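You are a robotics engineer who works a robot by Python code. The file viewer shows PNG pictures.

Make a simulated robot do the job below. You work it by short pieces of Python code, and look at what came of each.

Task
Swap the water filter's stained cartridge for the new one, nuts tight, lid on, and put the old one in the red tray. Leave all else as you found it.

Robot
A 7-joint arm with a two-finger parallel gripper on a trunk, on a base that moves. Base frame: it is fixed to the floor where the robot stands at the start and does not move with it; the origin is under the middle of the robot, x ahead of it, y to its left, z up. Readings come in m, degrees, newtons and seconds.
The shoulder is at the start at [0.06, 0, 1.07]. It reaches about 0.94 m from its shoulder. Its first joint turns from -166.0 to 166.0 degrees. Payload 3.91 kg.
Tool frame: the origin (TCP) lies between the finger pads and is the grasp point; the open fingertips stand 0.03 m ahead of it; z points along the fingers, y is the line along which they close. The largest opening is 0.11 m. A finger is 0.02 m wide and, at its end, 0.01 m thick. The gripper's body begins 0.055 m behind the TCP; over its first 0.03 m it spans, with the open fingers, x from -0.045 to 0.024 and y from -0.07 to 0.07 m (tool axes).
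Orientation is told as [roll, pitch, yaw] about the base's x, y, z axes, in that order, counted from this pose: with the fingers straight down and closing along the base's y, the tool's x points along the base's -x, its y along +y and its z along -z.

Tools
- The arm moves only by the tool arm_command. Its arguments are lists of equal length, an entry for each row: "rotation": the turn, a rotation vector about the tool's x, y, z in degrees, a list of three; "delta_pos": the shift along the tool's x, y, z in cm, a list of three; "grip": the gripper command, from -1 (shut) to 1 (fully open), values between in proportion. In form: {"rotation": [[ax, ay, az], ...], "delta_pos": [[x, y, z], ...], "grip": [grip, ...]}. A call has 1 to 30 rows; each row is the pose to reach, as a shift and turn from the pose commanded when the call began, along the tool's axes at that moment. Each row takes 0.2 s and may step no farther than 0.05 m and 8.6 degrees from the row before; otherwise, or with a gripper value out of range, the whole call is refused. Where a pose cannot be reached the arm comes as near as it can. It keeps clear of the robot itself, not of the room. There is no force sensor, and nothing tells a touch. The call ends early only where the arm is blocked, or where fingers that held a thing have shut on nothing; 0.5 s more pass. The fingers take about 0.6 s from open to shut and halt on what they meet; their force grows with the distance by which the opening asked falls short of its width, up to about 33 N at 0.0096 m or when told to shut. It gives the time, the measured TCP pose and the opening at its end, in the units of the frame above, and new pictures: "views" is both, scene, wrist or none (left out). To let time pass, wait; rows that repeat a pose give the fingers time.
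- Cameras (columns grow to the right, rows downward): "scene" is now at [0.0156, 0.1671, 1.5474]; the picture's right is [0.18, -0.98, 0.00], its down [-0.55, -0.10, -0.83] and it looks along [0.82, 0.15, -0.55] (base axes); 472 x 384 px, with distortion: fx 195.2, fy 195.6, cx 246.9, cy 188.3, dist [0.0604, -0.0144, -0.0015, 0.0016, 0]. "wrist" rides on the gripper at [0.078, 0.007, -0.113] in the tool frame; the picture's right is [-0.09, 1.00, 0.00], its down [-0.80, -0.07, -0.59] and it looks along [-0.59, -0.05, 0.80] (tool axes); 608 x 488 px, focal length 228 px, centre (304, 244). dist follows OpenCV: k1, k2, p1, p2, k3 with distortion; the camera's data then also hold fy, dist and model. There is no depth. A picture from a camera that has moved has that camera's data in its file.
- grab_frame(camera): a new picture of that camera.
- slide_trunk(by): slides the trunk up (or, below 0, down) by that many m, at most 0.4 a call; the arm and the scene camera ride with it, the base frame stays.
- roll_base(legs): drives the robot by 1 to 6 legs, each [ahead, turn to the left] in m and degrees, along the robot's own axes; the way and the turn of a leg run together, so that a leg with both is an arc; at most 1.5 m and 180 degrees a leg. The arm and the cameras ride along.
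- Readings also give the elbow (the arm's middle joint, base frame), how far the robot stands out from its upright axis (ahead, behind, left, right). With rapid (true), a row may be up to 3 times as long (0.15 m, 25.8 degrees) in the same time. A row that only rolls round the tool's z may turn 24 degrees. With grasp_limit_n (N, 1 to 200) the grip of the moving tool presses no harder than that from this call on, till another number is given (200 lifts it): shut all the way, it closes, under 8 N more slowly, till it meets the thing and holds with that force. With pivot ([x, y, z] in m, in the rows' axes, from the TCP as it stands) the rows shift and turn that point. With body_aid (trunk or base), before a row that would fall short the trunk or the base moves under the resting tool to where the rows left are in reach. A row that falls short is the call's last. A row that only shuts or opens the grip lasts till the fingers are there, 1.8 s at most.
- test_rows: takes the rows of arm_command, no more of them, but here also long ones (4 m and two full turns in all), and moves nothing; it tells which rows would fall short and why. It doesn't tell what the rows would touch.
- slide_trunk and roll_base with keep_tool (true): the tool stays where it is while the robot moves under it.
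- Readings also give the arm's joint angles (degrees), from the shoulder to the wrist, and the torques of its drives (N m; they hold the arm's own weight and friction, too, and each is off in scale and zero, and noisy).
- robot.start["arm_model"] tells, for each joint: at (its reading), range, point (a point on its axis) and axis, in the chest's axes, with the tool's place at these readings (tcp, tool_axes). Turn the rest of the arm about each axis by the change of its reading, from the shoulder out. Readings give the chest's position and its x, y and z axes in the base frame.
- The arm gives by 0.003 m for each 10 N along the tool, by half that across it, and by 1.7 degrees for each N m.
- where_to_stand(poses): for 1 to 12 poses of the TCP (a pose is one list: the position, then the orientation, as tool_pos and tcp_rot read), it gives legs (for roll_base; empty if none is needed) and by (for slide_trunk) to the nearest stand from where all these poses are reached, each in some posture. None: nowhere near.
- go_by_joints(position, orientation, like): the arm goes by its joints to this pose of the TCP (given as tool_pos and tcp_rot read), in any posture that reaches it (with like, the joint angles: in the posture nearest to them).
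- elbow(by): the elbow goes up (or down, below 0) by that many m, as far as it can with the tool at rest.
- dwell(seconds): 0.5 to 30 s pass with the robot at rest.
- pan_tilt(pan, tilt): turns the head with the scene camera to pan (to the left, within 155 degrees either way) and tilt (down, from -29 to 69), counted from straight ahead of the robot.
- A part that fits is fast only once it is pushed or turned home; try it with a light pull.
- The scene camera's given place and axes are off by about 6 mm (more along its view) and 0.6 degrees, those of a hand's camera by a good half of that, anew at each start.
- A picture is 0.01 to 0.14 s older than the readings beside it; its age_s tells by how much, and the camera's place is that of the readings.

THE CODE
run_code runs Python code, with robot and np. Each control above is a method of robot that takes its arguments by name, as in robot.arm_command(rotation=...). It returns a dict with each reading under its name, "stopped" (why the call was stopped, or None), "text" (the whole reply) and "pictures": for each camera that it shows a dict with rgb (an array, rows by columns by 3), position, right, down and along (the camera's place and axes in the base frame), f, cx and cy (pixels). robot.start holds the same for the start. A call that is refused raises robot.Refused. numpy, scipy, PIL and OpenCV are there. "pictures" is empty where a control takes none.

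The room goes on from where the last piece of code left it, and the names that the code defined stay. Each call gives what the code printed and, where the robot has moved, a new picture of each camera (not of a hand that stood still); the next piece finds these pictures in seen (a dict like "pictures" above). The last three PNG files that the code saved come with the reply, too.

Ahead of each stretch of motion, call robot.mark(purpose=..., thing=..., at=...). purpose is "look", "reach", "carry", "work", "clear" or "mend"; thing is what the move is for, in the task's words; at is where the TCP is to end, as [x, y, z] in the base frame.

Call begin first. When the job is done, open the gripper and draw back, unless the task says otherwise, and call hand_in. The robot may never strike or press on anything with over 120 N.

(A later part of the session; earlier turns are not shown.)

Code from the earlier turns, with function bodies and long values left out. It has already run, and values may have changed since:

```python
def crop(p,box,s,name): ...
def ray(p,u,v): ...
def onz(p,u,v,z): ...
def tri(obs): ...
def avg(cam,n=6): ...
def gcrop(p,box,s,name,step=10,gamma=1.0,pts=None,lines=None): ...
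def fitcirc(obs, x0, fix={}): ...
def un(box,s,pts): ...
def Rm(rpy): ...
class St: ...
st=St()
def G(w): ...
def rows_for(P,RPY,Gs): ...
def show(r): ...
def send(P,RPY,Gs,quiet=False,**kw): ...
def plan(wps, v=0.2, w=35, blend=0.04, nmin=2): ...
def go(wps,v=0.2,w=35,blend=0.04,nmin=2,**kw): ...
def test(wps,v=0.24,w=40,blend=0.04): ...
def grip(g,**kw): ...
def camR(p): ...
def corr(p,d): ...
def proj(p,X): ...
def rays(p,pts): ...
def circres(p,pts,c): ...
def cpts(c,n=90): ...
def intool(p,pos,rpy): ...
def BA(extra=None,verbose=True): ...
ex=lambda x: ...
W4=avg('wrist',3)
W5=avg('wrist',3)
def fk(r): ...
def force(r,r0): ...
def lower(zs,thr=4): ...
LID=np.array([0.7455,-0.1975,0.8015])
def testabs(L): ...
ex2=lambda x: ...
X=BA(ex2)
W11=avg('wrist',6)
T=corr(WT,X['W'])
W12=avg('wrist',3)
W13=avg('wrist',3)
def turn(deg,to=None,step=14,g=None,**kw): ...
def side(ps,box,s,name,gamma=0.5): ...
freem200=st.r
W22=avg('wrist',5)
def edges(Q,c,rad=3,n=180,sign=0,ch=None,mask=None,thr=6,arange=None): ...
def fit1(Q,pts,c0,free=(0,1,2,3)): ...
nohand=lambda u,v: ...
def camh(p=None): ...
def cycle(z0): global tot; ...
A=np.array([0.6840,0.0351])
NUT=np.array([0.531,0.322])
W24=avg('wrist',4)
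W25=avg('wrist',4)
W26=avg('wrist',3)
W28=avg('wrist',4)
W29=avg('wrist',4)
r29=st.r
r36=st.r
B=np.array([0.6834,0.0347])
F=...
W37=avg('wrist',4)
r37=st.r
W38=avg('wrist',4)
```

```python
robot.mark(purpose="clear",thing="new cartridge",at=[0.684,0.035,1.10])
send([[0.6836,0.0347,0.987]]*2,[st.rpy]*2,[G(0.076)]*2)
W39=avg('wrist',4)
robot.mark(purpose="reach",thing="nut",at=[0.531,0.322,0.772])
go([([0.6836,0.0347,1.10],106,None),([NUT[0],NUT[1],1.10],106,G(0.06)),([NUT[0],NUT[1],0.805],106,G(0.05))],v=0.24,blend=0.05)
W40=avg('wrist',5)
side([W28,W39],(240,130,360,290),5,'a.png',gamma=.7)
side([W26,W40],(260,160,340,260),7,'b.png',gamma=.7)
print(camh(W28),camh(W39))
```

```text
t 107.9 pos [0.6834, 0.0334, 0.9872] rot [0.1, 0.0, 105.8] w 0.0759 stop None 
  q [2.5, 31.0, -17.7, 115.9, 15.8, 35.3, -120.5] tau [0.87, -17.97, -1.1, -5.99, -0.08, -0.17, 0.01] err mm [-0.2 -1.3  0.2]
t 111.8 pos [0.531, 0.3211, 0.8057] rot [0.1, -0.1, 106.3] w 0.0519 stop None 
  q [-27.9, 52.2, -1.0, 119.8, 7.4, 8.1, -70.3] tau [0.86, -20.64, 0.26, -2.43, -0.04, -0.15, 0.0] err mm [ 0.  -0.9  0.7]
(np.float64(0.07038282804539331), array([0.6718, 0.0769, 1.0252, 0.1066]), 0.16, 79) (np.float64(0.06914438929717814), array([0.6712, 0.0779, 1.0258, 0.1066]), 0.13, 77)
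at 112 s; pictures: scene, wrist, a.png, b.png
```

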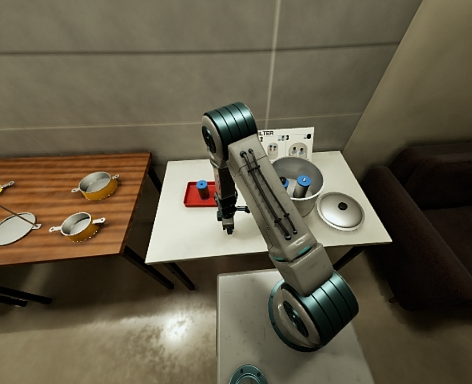

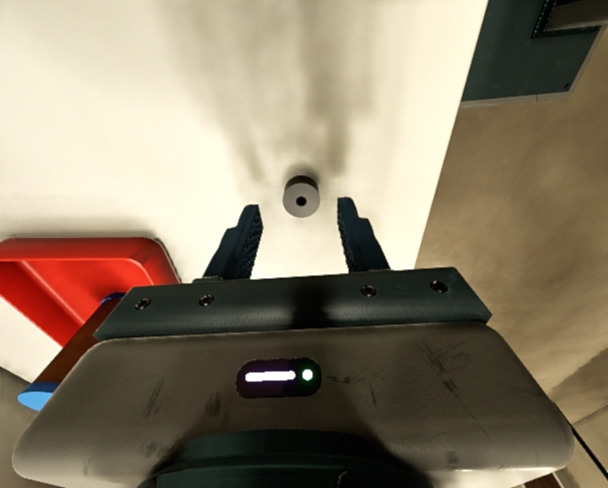

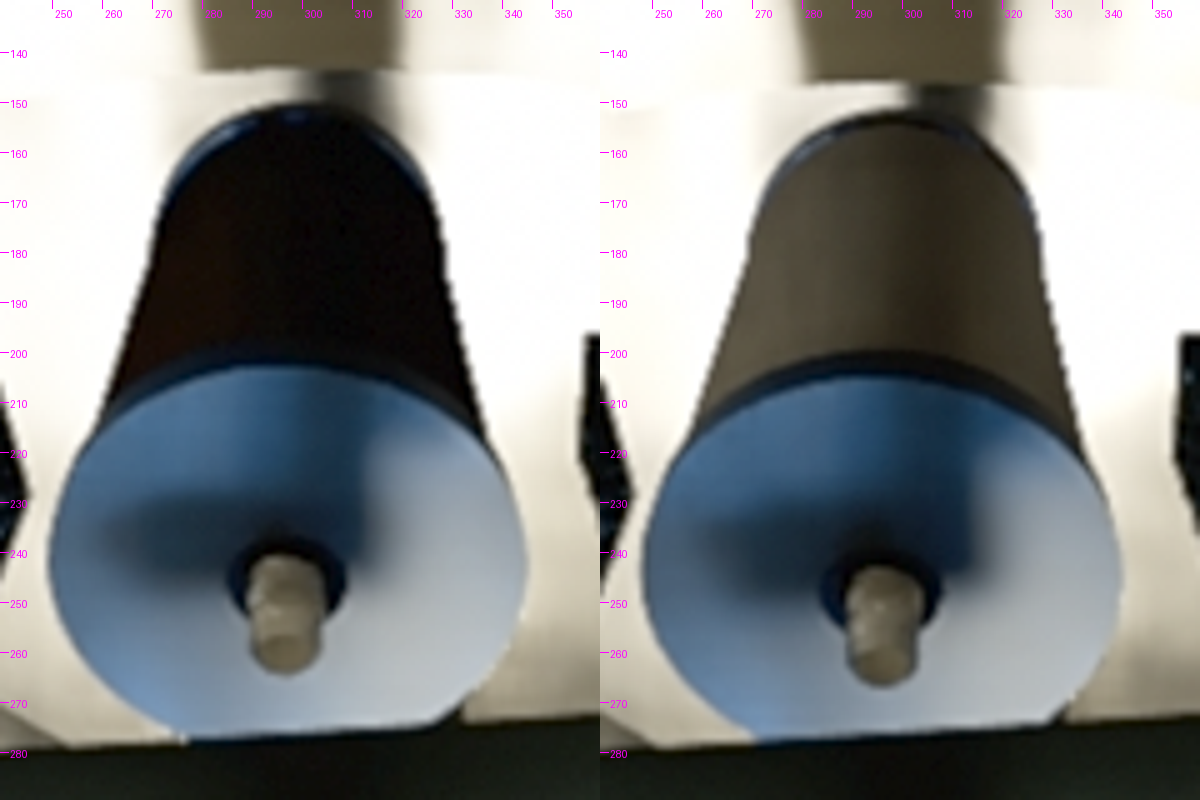

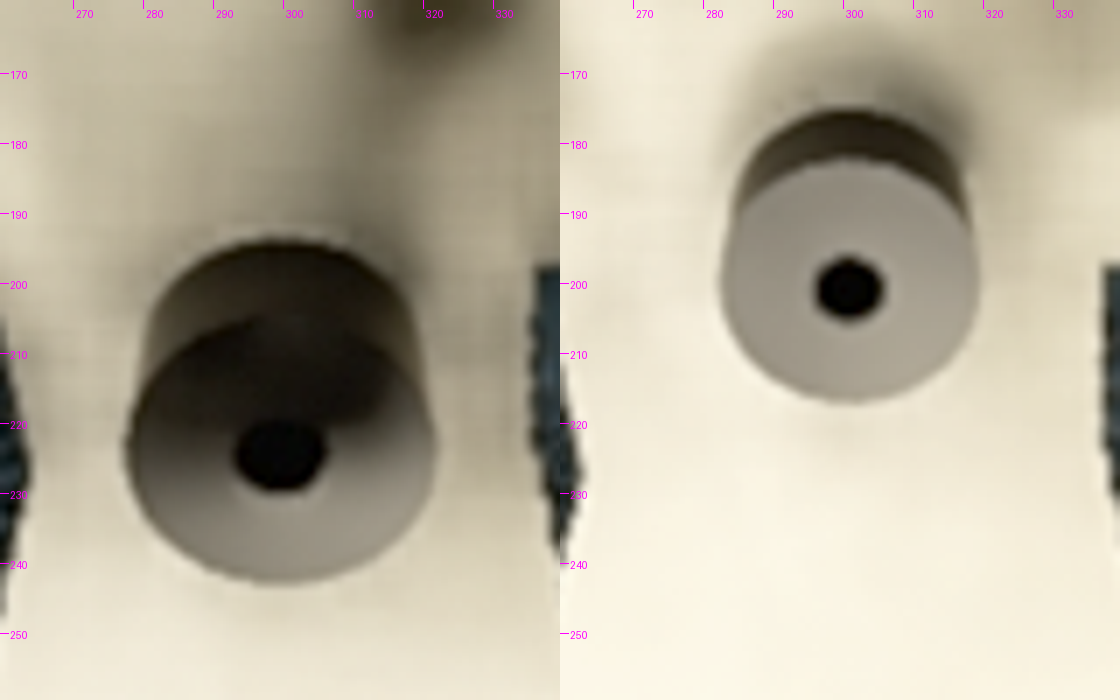

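```python
a=onz(T,300.9,200.9,0.8057-0.7527);b=onz(T,299.6,224.4,0.7706-0.7527);c=onz(T,297.8,225.3,0.7697-0.7527);print(a,b,c)
print(onz(corr(W40,X['W']),300.9,200.9,0.7527),onz(corr(W26,X['W']),299.6,224.4,0.7527))
off=a-c;off[2]=0;d=Rm(st.rpy)@off;print(d)
go([([NUT[0]+d[0]*.8,NUT[1]+d[1]*.8,0.7697],106,G(0.045))],v=0.07)
W41=avg('wrist',3)
grip(-1)
W42=avg('wrist',4)
side([W25,W41,W42],(260,170,340,260),5.6,'a.png',gamma=.6)
```

```text
[-0.0022  0.0012  0.053 ] [-0.0018  0.0008  0.0179] [-0.0018 -0.0004  0.017 ]
[0.5296 0.3208 0.7527] [0.5296 0.3207 0.7527]
[-0.0016 -0.0001  0.    ]
t 113.1 pos [0.5304, 0.3213, 0.7695] rot [0.1, -0.2, 105.8] w 0.0439 stop None 
  q [-27.6, 57.6, -0.4, 117.5, 7.3, 4.9, -69.7] tau [0.47, -21.3, 0.08, -2.05, -0.04, -0.06, 0.04] err mm [ 0.7 -0.6 -0.2]
t 113.7 pos [0.5304, 0.3213, 0.7696] rot [0.1, -0.2, 105.8] w 0.0272 stop None 
  q [-27.6, 57.6, -0.4, 117.5, 7.3, 4.9, -69.7] tau [0.37, -20.87, 0.22, -2.3, -0.04, -0.11, 0.05] err mm [ 0.7 -0.6 -0.1]
at 114 s; pictures: scene, wrist, a.png
```

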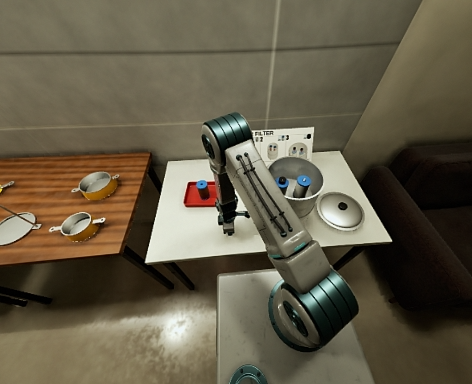

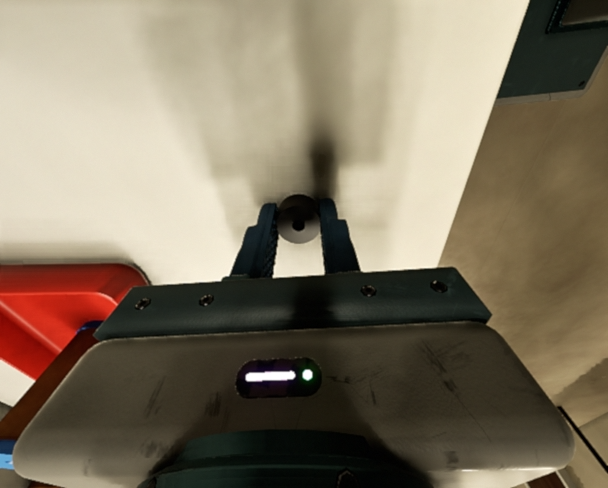

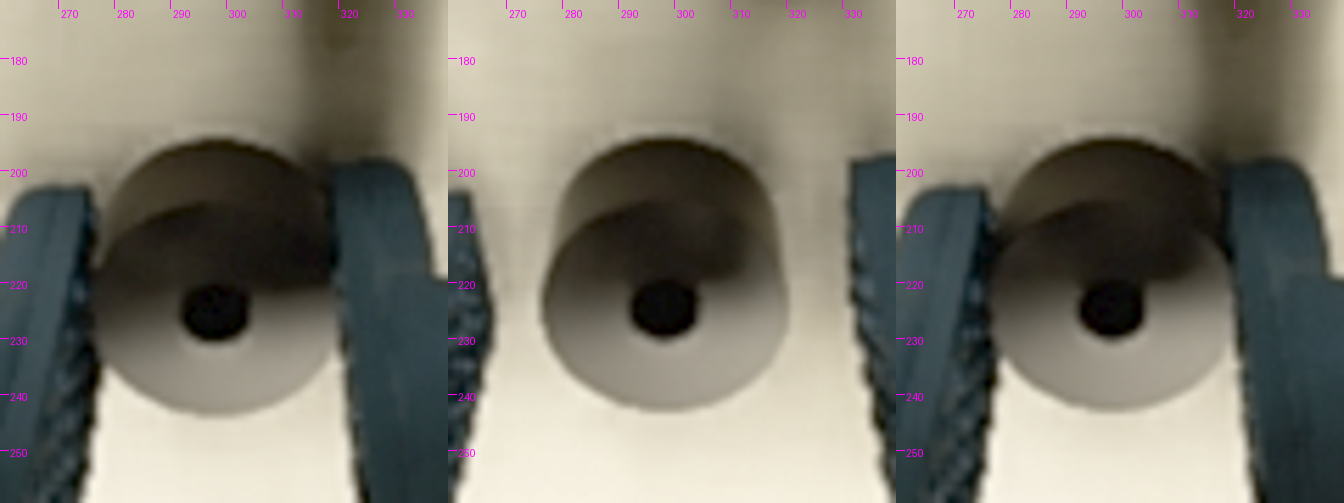

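```python
robot.mark(purpose="carry",thing="nut",at=[0.684,0.035,1.031])
wp=[([st.p[0],st.p[1],1.10],125,None),([A[0],A[1],1.10],160,None),([A[0],A[1],1.062],160,None)]
test(wp)
go(wp,v=0.23,blend=0.05)
W43=avg('wrist',6);r43=st.r
print(camh(W24),camh(W43))
side([W24,W43],(255,140,345,255),7,'a.png',gamma=.7)
```

```text
every row is in reach
t 117.6 pos [0.6855, 0.0353, 1.064] rot [0.0, 0.1, 160.2] w 0.0272 stop None 
  q [8.5, 22.2, -10.1, 113.1, 5.6, 45.2, -165.9] tau [0.72, -16.29, -0.16, -7.25, 0.05, -0.17, 0.02] err mm [1.5 0.2 2. ]
(np.float64(0.1445240222658033), array([0.671 , 0.0771, 1.0248, 0.1066]), 0.09, 178) (np.float64(0.14487935536949625), array([0.6713, 0.0774, 1.0255, 0.1066]), 0.09, 177)
at 118 s; pictures: scene, wrist, a.png
```

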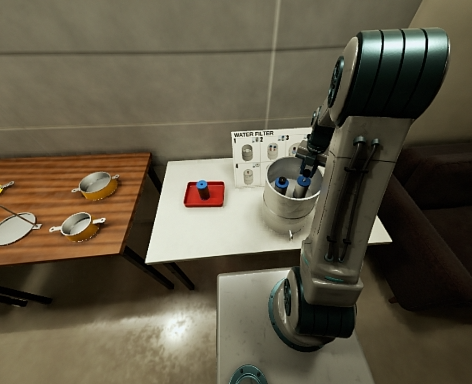

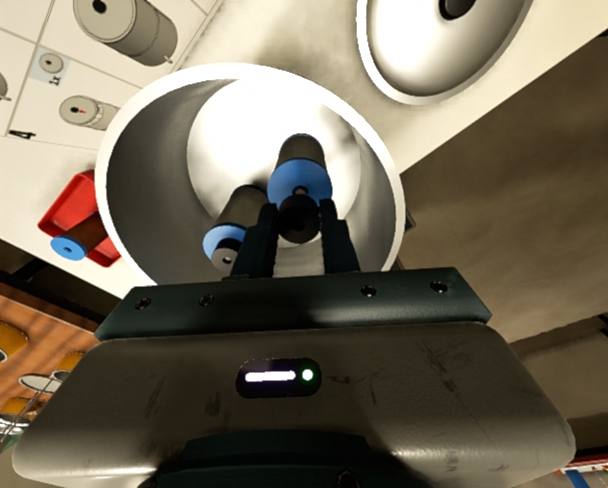

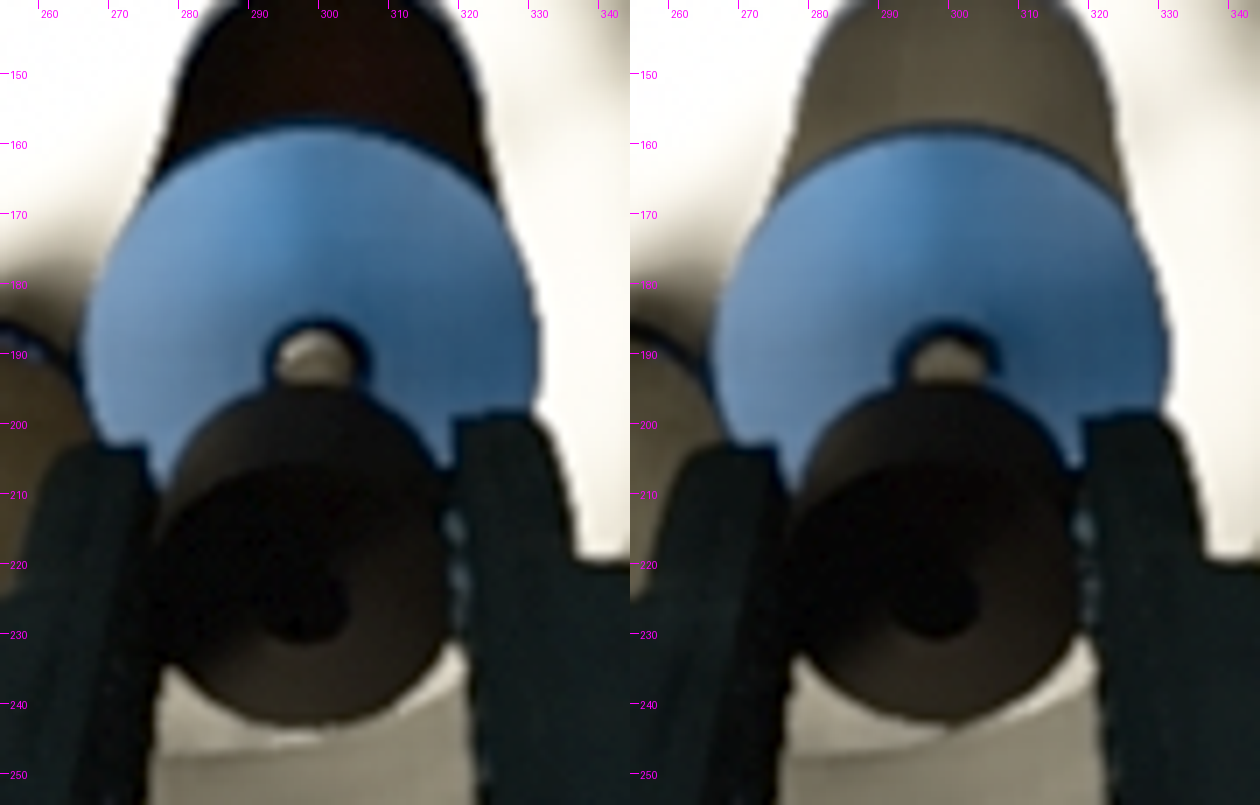

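```python
B=A+[-0.0008,0.0003]
go([([B[0],B[1],1.045],160,None),([B[0],B[1],1.0345],160,None)],v=0.035);r44=st.r;print(force(st.r,r43),camh())
go([([B[0],B[1],1.0275],160,None)],v=0.02);print(force(st.r,r44),camh())
W44=avg('wrist',4)
side([W22,W44],(255,140,345,255),7,'a.png',gamma=.5)
```

```text
t 119.2 pos [0.6842, 0.0342, 1.0356] rot [-0.1, 0.1, 160.1] w 0.0272 stop None 
  q [11.3, 24.7, -6.7, 114.6, 4.6, 40.9, -165.0] tau [0.07, -16.96, -0.16, -6.87, -0.04, 0.02, 0.08] err mm [ 1.  -1.2  1.1]
[ 1.0117  0.0937 -0.8967] (np.float64(0.11659824233863758), array([0.6722, 0.0778, 1.0263, 0.1066]), 0.11, 153)
t 119.9 pos [0.6847, 0.0337, 1.0325] rot [0.0, 0.2, 160.2] w 0.0275 stop None 
  q [14.3, 24.9, -3.1, 114.6, 2.2, 40.4, -162.9] tau [0.93, -12.45, -0.01, -3.16, -0.17, 0.1, 0.04] err mm [ 1.5 -1.7  5. ]
[ 0.5401  0.8169 11.955 ] (np.float64(0.1146099458122789), array([0.6712, 0.0774, 1.0258, 0.1066]), 0.09, 152)
at 120 s; pictures: scene, wrist, a.png
```

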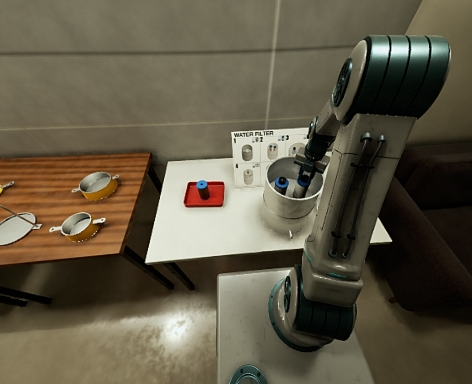

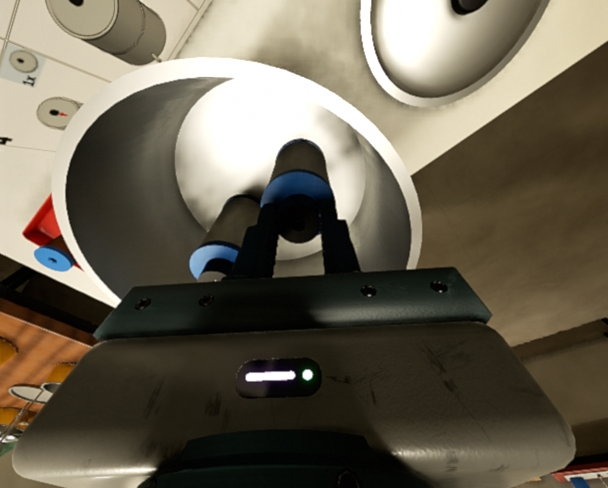

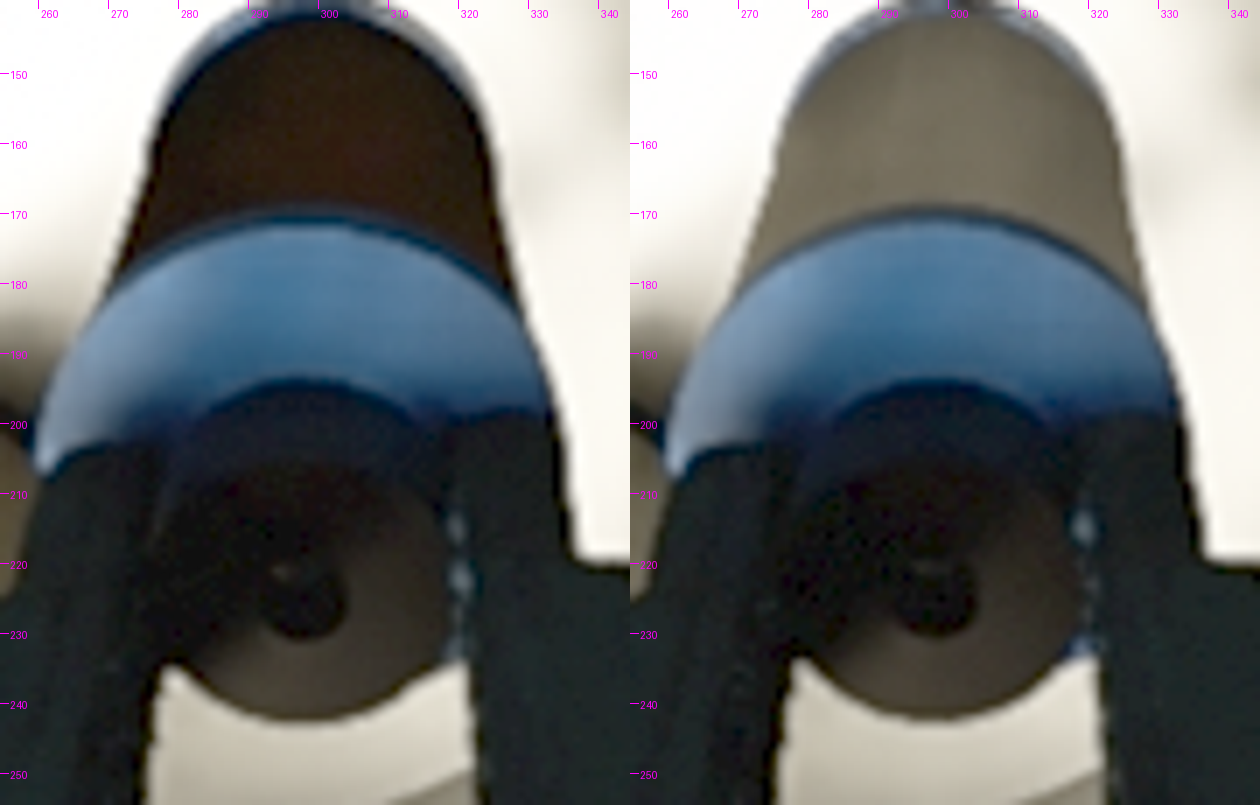

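```python
robot.mark(purpose="work",thing="nut of the new cartridge",at=[0.684,0.035,1.028])
A=np.array([0.6838,0.0350])
turn(-360,[A[0],A[1],1.0283],step=18);print(force(st.r,freem200),camh())
W45=avg('wrist',4)
side([W44,W45],(255,140,345,255),7,'a.png',gamma=.5)
```

```text
t 124.4 pos [0.6849, 0.0342, 1.0316] rot [-0.1, 0.2, 160.2] w 0.0275 stop None 
  q [-37.4, 57.5, -79.5, 114.6, 63.1, 68.6, 146.7] tau [1.38, -13.79, -5.69, -2.4, -0.33, -0.35, 0.0] err mm [ 1.1 -0.8  3.3]
[0.5646 1.6345 7.0321] (np.float64(0.11376282763608159), array([0.6713, 0.0777, 1.0249, 0.1066]), 0.11, 150)
at 124 s; pictures: scene, wrist, a.png
```

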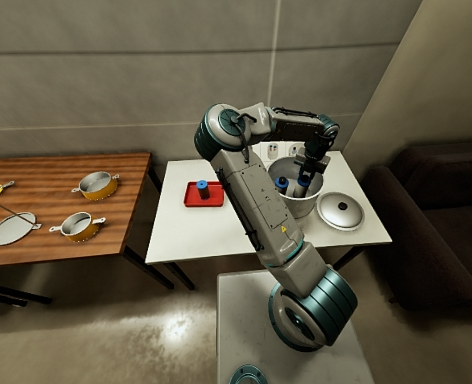

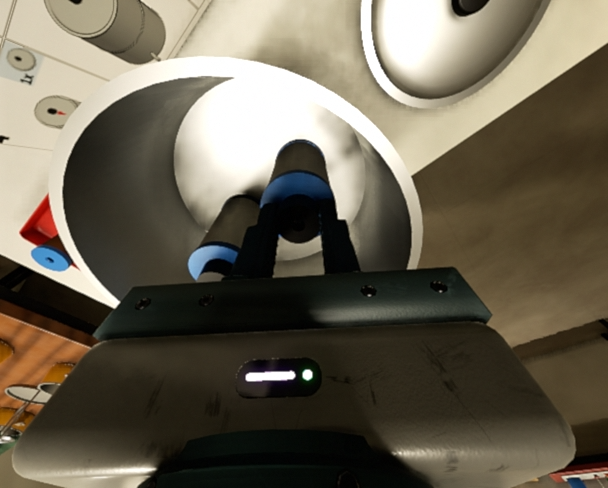

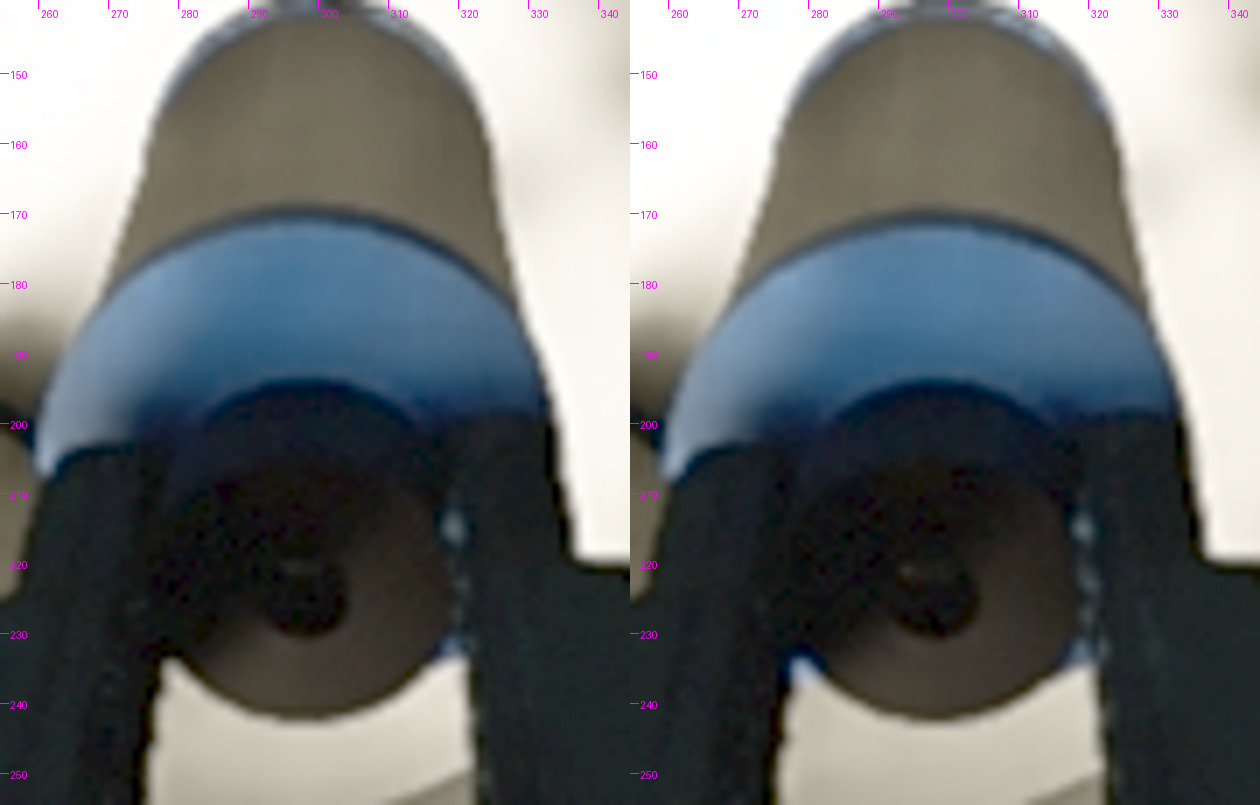

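```python
def regrip(z0,yaw=160):
    zc=st.r['tool_pos'][2]-0.001
    send([[A[0],A[1],zc]]*2,[st.rpy]*2,[G(0.044)]*2,quiet=True)
    turn(yaw-st.rpy[2],[A[0],A[1],z0],step=22,quiet=True);rf=st.r
    grip(-1);print('  F',force(st.r,rf).round(1),camh())
for z0 in (1.0295,1.0285):
    regrip(z0)
    turn(-360,[A[0],A[1],z0-0.0015],step=20);print(force(st.r,freem200),camh())
    if abs(st.r['joint torques'][6])>0.2:break
W46=avg('wrist',4)
side([W12,W46],(255,140,345,255),7,'a.png',gamma=.5)
```

```text
t 129.9 pos [0.6844, 0.0349, 1.0298] rot [0.1, -0.2, 160.1] w 0.027 stop None 
  q [13.8, 25.2, -3.7, 114.5, 2.3, 40.5, -163.0] tau [0.95, -18.46, -0.33, -6.57, -0.18, 0.23, 0.11] err mm [ 0.6 -0.1  0.3]
  F [ 2.   0.7 -2.8] (np.float64(0.1112634333020679), array([0.6724, 0.0774, 1.026 , 0.1066]), 0.09, 149)
t 134.2 pos [0.6851, 0.0349, 1.0292] rot [-0.1, 0.3, 159.9] w 0.0269 stop None 
  q [-37.5, 58.5, -79.8, 114.9, 64.2, 69.0, 146.4] tau [0.36, -16.41, -7.54, -3.55, -0.56, -0.01, 0.04] err mm [ 1.3 -0.1  1.2]
[ 2.4144  0.6775 -1.3399] (np.float64(0.11072119193752994), array([0.672 , 0.0778, 1.0253, 0.1066]), 0.1, 147)
t 140.1 pos [0.6848, 0.0351, 1.029] rot [0.1, -0.2, 160.2] w 0.027 stop None 
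  q [14.3, 25.4, -3.0, 114.6, 1.9, 40.2, -162.6] tau [0.56, -17.13, -0.09, -6.82, 0.05, -0.16, 0.06] err mm [1.  0.1 0.5]
  F [ 0.   0.1 -0.8] (np.float64(0.10999055484553577), array([0.6707, 0.0779, 1.0269, 0.1066]), 0.09, 148)
t 144.3 pos [0.6839, 0.0356, 1.0272] rot [0.0, 0.0, 159.9] w 0.0269 stop None 
  q [-37.5, 58.5, -79.8, 114.8, 63.9, 69.2, 146.6] tau [0.74, -16.65, -6.03, -4.64, 0.2, -0.05, 0.0] err mm [0.1 0.6 0.2]
[-0.9118 -1.2478  1.9181] (np.float64(0.10980314308100048), array([0.6708, 0.0788, 1.0269, 0.1066]), 0.1, 149)
at 144 s; pictures: scene, wrist, a.png
```

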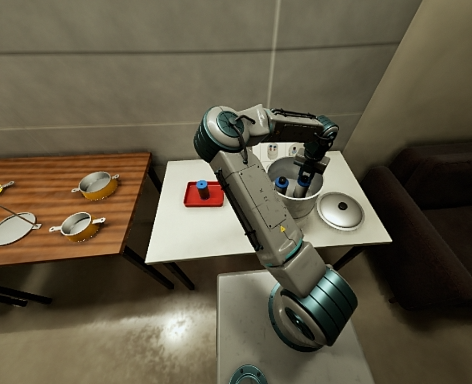

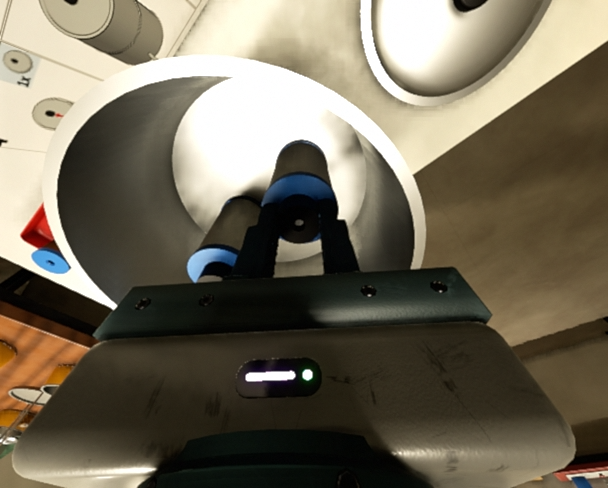

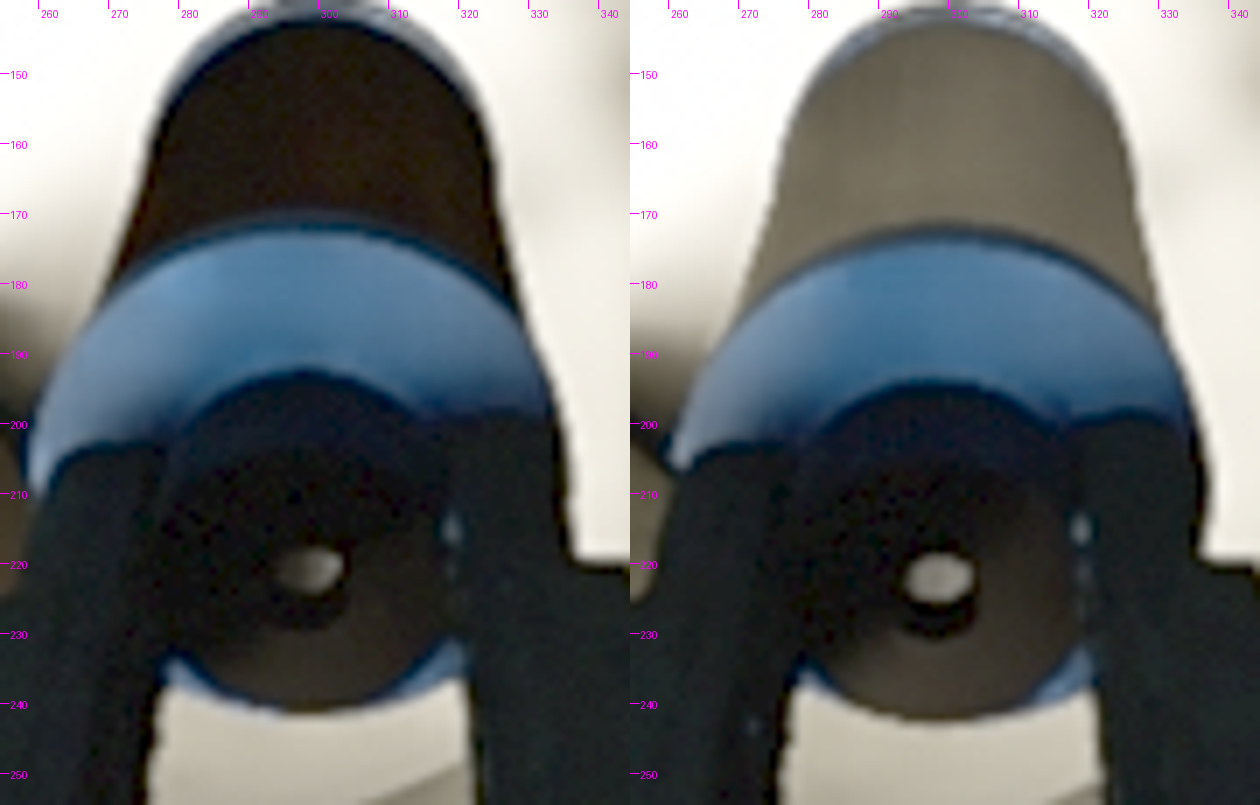

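```python
regrip(1.028)
tt=0
for dg in (150,30,30,30,30,30,30,30):
    turn(-dg,[A[0],A[1],1.0265],step=16 if dg>40 else 12,quiet=True);tt+=dg
    r=st.r;print(tt,'yaw err',round((r['tcp_rot'][2]-st.rpy[2]+180)%360-180,1),r['tool_pos'],r['width'],r['joint torques'],camh()[:2])
    if abs(r['joint torques'][6]-0.04)>0.15:break
W47=avg('wrist',4)
```

```text
t 149.9 pos [0.6849, 0.0346, 1.0288] rot [0.0, 0.0, 160.1] w 0.0265 stop None 
  q [14.6, 25.3, -2.8, 114.6, 2.0, 40.2, -162.7] tau [0.75, -16.54, -0.83, -6.98, -0.28, 0.03, 0.04] err mm [ 1.1 -0.4  0.8]
  F [ 1.   2.1 -1.3] (np.float64(0.1096960130408704), array([0.6723, 0.0777, 1.0258, 0.1066]), 0.1, 148)
150 yaw err 0.1 [0.6844, 0.0346, 1.0286] 0.026 [0.74, -15.29, -2.71, -6.23, -0.03, -0.05, -0.02] (np.float64(0.10976041362163347), array([0.6723, 0.0767, 1.0264, 0.1066]))
180 yaw err 0.1 [0.6845, 0.0348, 1.0286] 0.0258 [0.52, -14.51, -3.62, -5.71, -0.24, -0.21, 0.01] (np.float64(0.10946167618020053), array([0.672 , 0.0772, 1.0269, 0.1066]))
210 yaw err 0.9 [0.6847, 0.035, 1.0286] 0.0258 [2.28, -14.62, -4.8, -5.13, 0.03, -0.48, 0.37] (np.float64(0.10969101340699372), array([0.6721, 0.0776, 1.0271, 0.1066]))
at 155 s; pictures: scene, wrist
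```

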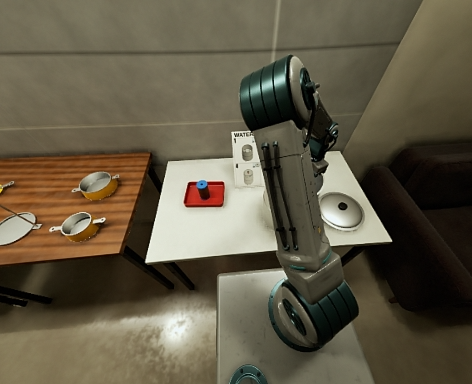

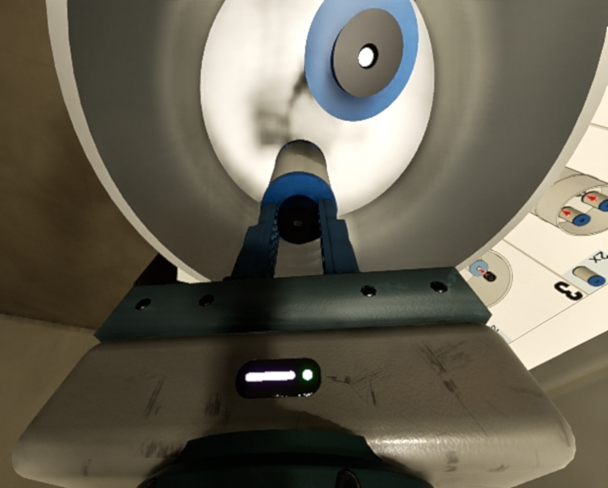

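```python
def nutB(p):
    Q=corr(p,X['W']);c=[.6585,.1207,1.0097,.0144]
    for rad in (8,4,2): c,e,n=fit1(Q,edges(Q,c,rad,120,ch=[-1,0,1],sign=1,thr=4),c,(0,1))
    return c,e,n
print(nutB(W13),nutB(W47))
turn(-12,None,step=5);r=st.r
W48=avg('wrist',4);print(camh(W48),nutB(W48))
Q=corr(W48,X['W'])
gcrop(W48,(270,0,430,260),4.5,'a.png',gamma=.6,pts=proj(Q,cpts(nutB(W48)[0],30)))
```

```text
(array([0.6589, 0.1214, 1.0097, 0.0144]), 0.53, 120) (array([0.6599, 0.1212, 1.0097, 0.0144]), 0.62, 118)
t 156.1 pos [0.6848, 0.0348, 1.0286] rot [0.0, 0.1, -60.5] w 0.026 stop None 
  q [-26.0, 37.9, -55.7, 114.7, 41.6, 50.0, 23.8] tau [2.43, -14.37, -5.3, -5.17, -0.01, -0.11, 0.75] err mm [ 1.  -0.2  2.1]
(np.float64(0.10979933103667627), array([0.6725, 0.078 , 1.0255, 0.1066]), 0.09, 130) (array([0.6601, 0.121 , 1.0097, 0.0144]), 0.15, 92)
at 156 s; pictures: scene, wrist, a.png
```

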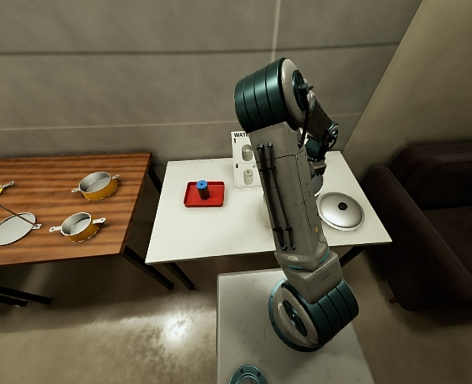

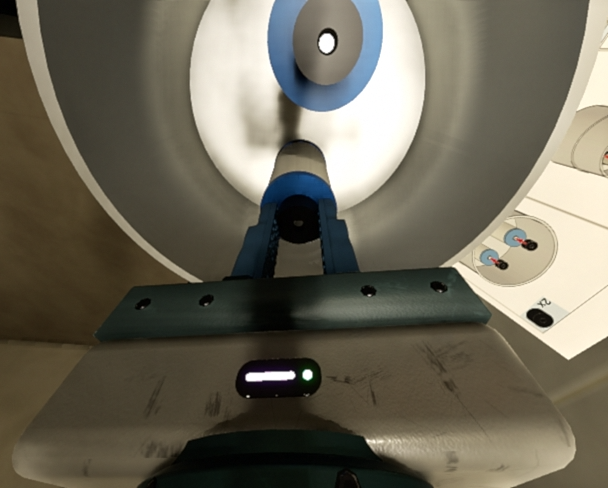

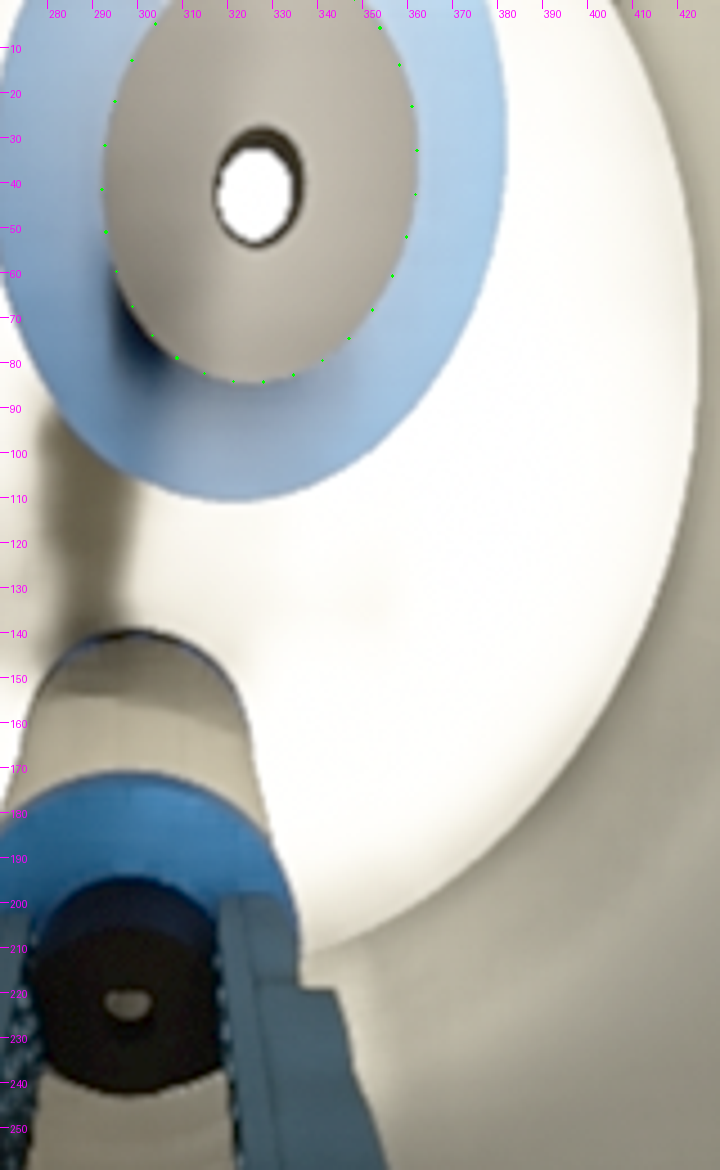

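```python
turn(-6,None,step=3);r=st.r
W49=avg('wrist',4);print(camh(W49),nutB(W49))
side([W13,W49],(170,0,400,130),3,'a.png',gamma=1)
```

```text
t 156.8 pos [0.6851, 0.0343, 1.0286] rot [0.0, 0.0, -66.9] w 0.0268 stop None 
  q [-26.8, 38.6, -57.0, 114.7, 42.7, 50.6, 29.2] tau [1.06, -14.32, -4.69, -5.01, 0.34, 0.01, 0.76] err mm [ 1.3 -0.7  2.1]
(np.float64(0.10967028297911097), array([0.6728, 0.0772, 1.0261, 0.1066]), 0.09, 130) (array([0.6605, 0.12  , 1.0097, 0.0144]), 0.27, 89)
at 157 s; pictures: scene, wrist, a.png
```

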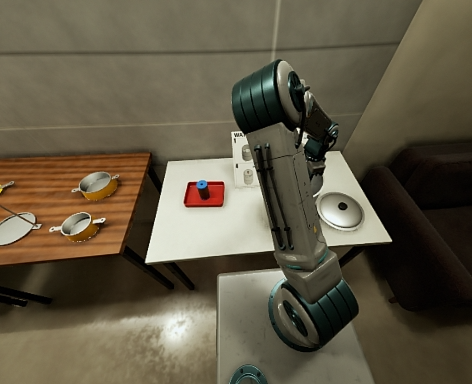

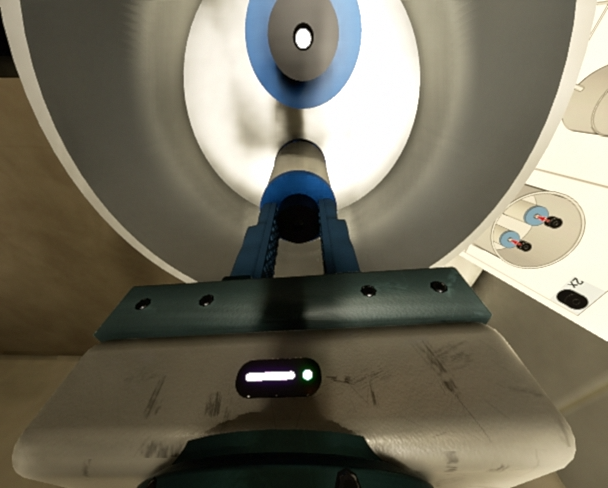

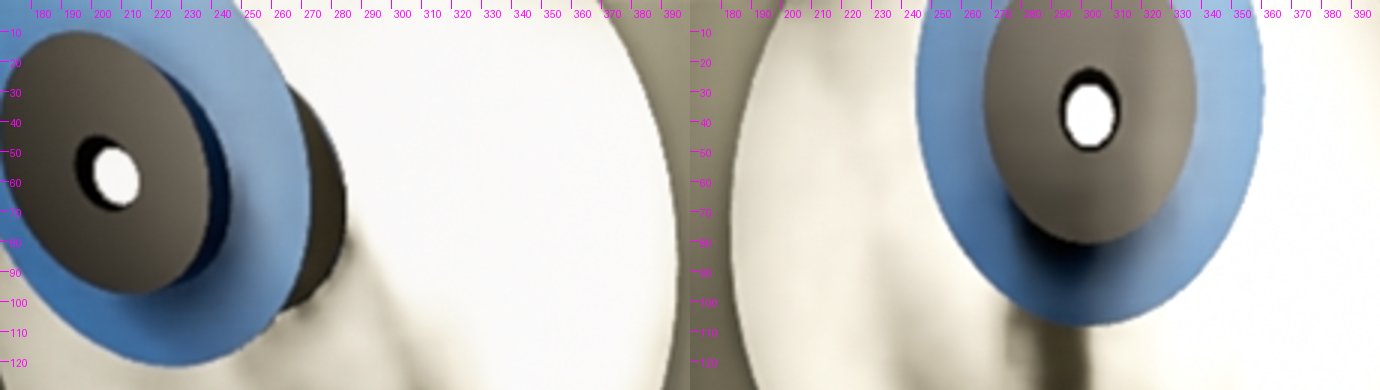

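```python
robot.mark(purpose="clear",thing="nut of the new cartridge",at=[0.684,0.035,1.06])
send([[A[0],A[1],1.0275]]*2,[st.rpy]*2,[G(0.044)]*2)
W50=avg('wrist',4)
Bn=np.array([0.659,0.1215])
robot.mark(purpose="reach",thing="other nut",at=[0.659,0.121,1.028])
go([([A[0],A[1],1.065],-55,None),([Bn[0],Bn[1],1.065],10,None),([Bn[0],Bn[1],1.0275],26,None)],v=0.1,w=40,blend=0.012)
rfB=st.r
W51=avg('wrist',4);print(camh(W51))
side([W11,W50,W51],(260,160,340,255),5.6,'a.png',gamma=.5)
```

```text
t 157.2 pos [0.6837, 0.035, 1.0289] rot [0.0, -0.1, -67.7] w 0.0436 stop None 
  q [-26.9, 38.7, -57.1, 114.7, 42.8, 50.7, 29.9] tau [0.21, -15.32, -4.68, -6.19, 0.06, 0.03, 0.06] err mm [-0.1  0.   1.4]
t 160.4 pos [0.6595, 0.1205, 1.0284] rot [0.0, 0.1, 25.9] w 0.0436 stop None 
  q [-25.3, 28.1, -37.5, 118.0, 25.4, 42.0, -38.1] tau [0.34, -15.83, -2.52, -6.27, -0.05, -0.13, 0.12] err mm [ 0.5 -1.   0.9]
(np.float64(0.10981575707301094), array([0.6718, 0.0786, 1.0272, 0.1066]), 0.07, 100)
at 160 s; pictures: scene, wrist, a.png
```

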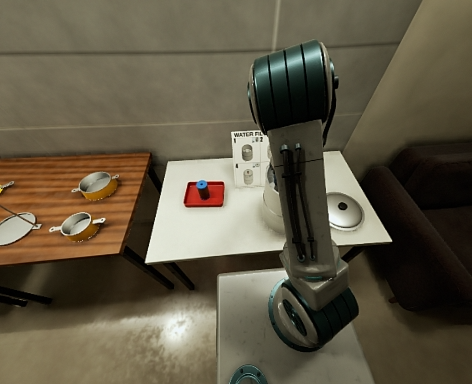

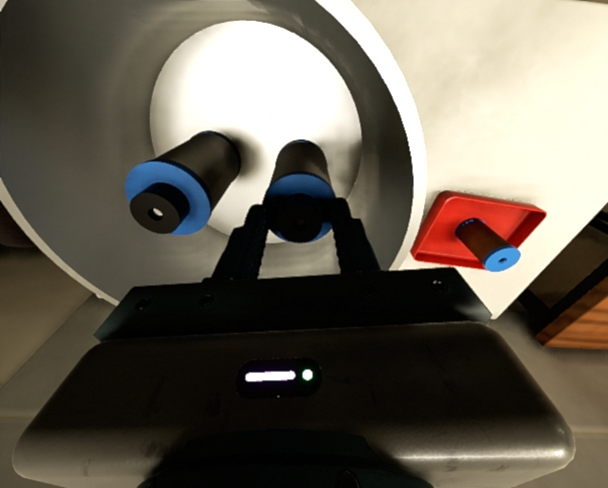

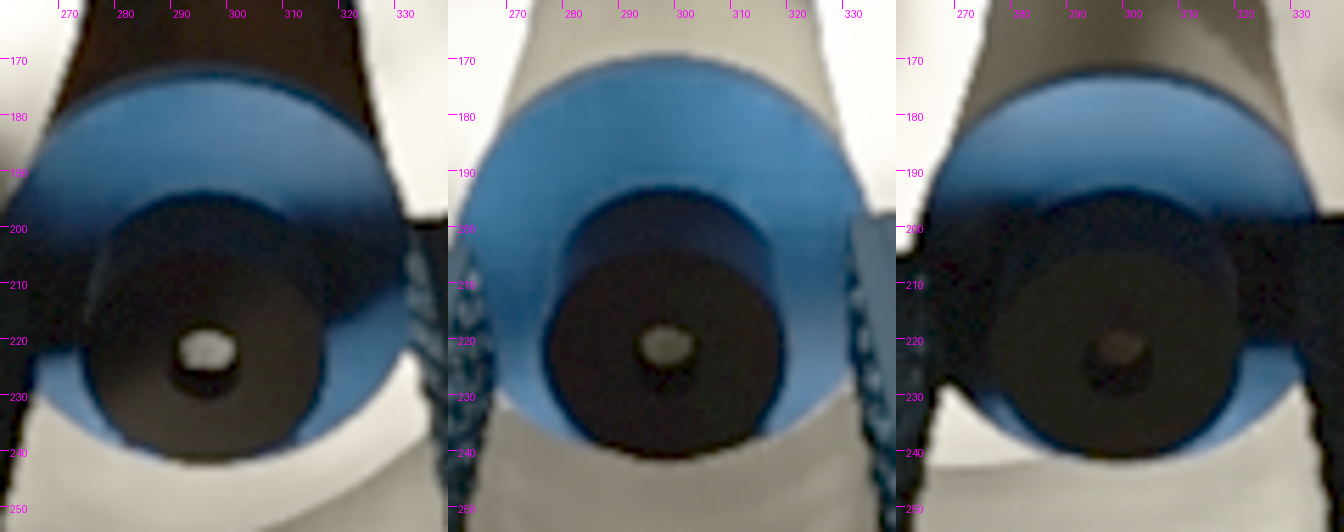

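```python
off=onz(T,299,224.2,0.018)-onz(T,297.8,224.6,0.018);d=Rm(st.rpy)@off
send([st.p+d],[st.rpy],[-1]);print(force(st.r,rfB))
robot.mark(purpose="work",thing="other nut",at=[0.659,0.121,1.028])
for dg in (10,8,8):
    turn(-dg,None,step=5)
    if st.r['joint torques'][6]>0.6:break
print(camh())
```

```text
t 161.3 pos [0.6593, 0.1219, 1.0286] rot [0.1, -0.1, 26.1] w 0.0273 stop None 
  q [-25.3, 28.0, -37.4, 118.1, 25.4, 42.0, -38.1] tau [1.03, -15.58, -1.76, -4.93, -0.08, 0.28, -0.09] err mm [ 0.9 -0.2  1.1]
[ 2.0349 -0.0307  1.6771]
t 162.1 pos [0.6593, 0.1218, 1.0286] rot [0.1, 0.1, 16.6] w 0.0273 stop None 
  q [-26.8, 28.6, -39.4, 118.0, 26.9, 42.4, -30.1] tau [0.37, -14.99, -2.77, -6.09, 0.21, -0.16, 0.46] err mm [ 0.9 -0.3  1.1]
t 162.8 pos [0.659, 0.1217, 1.0286] rot [-0.1, -0.1, 9.2] w 0.0273 stop None 
  q [-28.2, 29.0, -41.0, 118.2, 28.1, 42.5, -23.7] tau [0.57, -15.39, -3.13, -4.96, 0.31, 0.33, 0.63] err mm [ 0.6 -0.4  1.1]
(np.float64(0.10971988335351934), array([0.6721, 0.0784, 1.0261, 0.1066]), 0.11, 176)
at 163 s; pictures: scene, wrist
```

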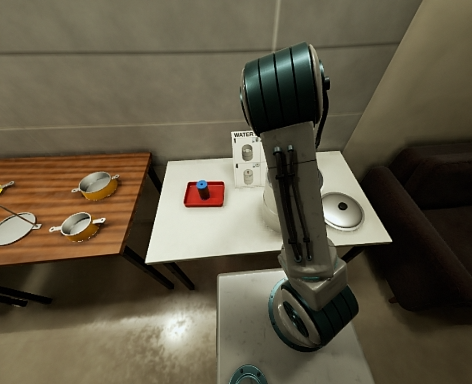

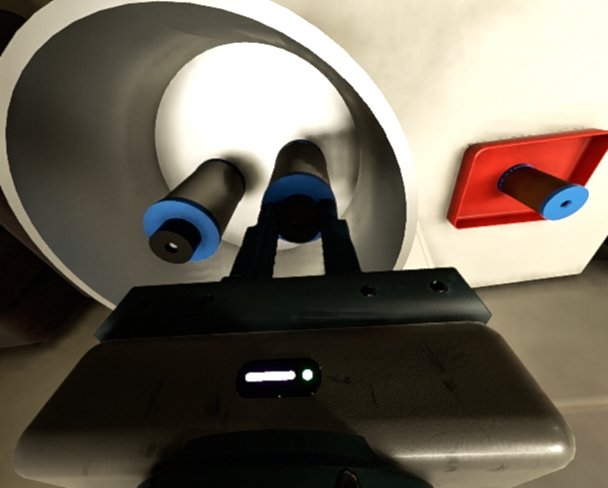

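```python
robot.mark(purpose="clear",thing="other nut",at=[0.659,0.121,1.10])
send([st.p]*2,[st.rpy]*2,[G(0.044)]*2)
robot.mark(purpose="reach",thing="lid",at=[0.746,-0.198,0.802])
go([([st.p[0],st.p[1],1.105],10,None),([LID[0],LID[1],1.105],16,G(0.065)),([LID[0],LID[1],0.84],16,None)],v=0.24,blend=0.04)
W52=avg('wrist',5)
def dome(p,c):
    Q=corr(p,X['W'])
    for rad in (9,4,2.5): c,e,n=fit1(Q,edges(Q,c,rad,360,sign=1,mask=lambda u,v:v<200),c,(0,1,2))
    return c,e,n
Q=corr(W4,X['W']);c=[.6708,.0775,1.0295,.1]
for rad in (9,4,2.5): c,e,n=fit1(Q,edges(Q,c,rad,360,sign=1,mask=lambda u,v:v<200),c,(0,1,3))
print(c,e,n);cd=c
print(dome(W5,cd),dome(W52,[LID[0],LID[1],0.749,cd[3]]))
```

```text
t 163.6 pos [0.6591, 0.1213, 1.0284] rot [0.0, -0.1, 8.1] w 0.0434 stop None 
  q [-28.4, 29.1, -41.3, 118.3, 28.3, 42.5, -22.8] tau [0.48, -15.06, -2.65, -6.18, 0.02, -0.09, 0.09] err mm [ 0.7 -0.8  0.9]
t 167.3 pos [0.7466, -0.1989, 0.8393] rot [0.0, 0.1, 15.9] w 0.0634 stop None 
  q [21.5, 62.7, -29.1, 88.7, 42.1, 40.0, -70.4] tau [0.88, -24.18, -3.56, -5.11, -0.13, -0.14, 0.09] err mm [ 1.1 -1.4 -0.7]
[0.6714 0.0778 1.0295 0.1024] 0.09 179
(array([0.6714, 0.0773, 1.0295, 0.1024]), 0.09, 179) (array([ 0.7467, -0.1965,  0.7476,  0.1024]), 0.09, 199)
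at 167 s; pictures: scene, wrist
```

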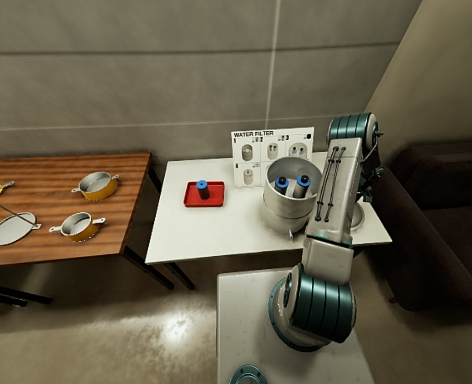

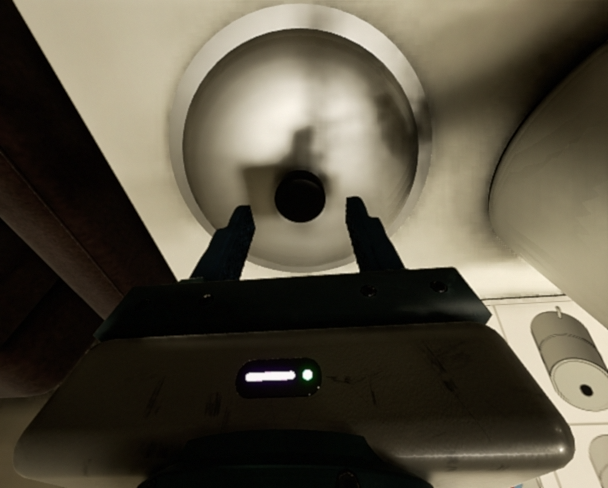

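```python
go([([0.7457,-0.1962,0.8005],16,None)],v=0.08)
grip(-1)
W53=avg('wrist',4)
def dome_tool(p):
    q=dict(W5);q['rgb']=p['rgb'];return dome(q,cd)
print(dome_tool(W5),dome_tool(W53))
robot.mark(purpose="carry",thing="lid",at=[0.671,0.078,1.082])
dd=dome_tool(W53)[0][:3]-dome_tool(W4)[0][:3];print(dd)
LP=np.array([0.671,0.077])+[0.0002,0.0004]-dd[:2];print(LP)
go([([0.7457,-0.1962,1.14],16,None),([LP[0],LP[1],1.14],16,None),([LP[0],LP[1],1.102],16,None)],v=0.2,blend=0.05)
W54=avg('wrist',4);S54=avg('scene',4);r54=st.r
print(dome_tool(W54))
```

```text
t 168.4 pos [0.7465, -0.1969, 0.8] rot [0.0, 0.1, 15.9] w 0.0634 stop None 
  q [23.0, 66.9, -26.7, 86.7, 43.1, 37.1, -70.8] tau [0.85, -24.73, -3.32, -4.9, 0.01, -0.15, -0.02] err mm [ 0.8 -0.7 -0.5]
t 169.4 pos [0.7461, -0.1966, 0.7999] rot [0.1, 0.1, 15.9] w 0.0391 stop None 
  q [23.1, 66.9, -26.7, 86.7, 43.0, 37.1, -70.8] tau [0.56, -24.86, -3.46, -5.05, -0.04, -0.11, 0.01] err mm [ 0.4 -0.4 -0.6]
(array([0.6714, 0.0773, 1.0295, 0.1024]), 0.09, 179) (array([0.6705, 0.0774, 1.0297, 0.1024]), 0.09, 171)
[-0.0009 -0.0004  0.0006]
[0.6721 0.0778]
t 173.4 pos [0.6719, 0.0788, 1.1009] rot [0.1, 0.2, 15.9] w 0.0391 stop None 
  q [-25.8, 22.5, -45.1, 112.8, 19.8, 52.7, -29.2] tau [0.02, -15.2, -2.19, -8.26, 0.0, -0.13, 0.06] err mm [-0.2  1.  -1.1]
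(array([0.6705, 0.0774, 1.0295, 0.1024]), 0.08, 179)
at 173 s; pictures: scene, wrist
```

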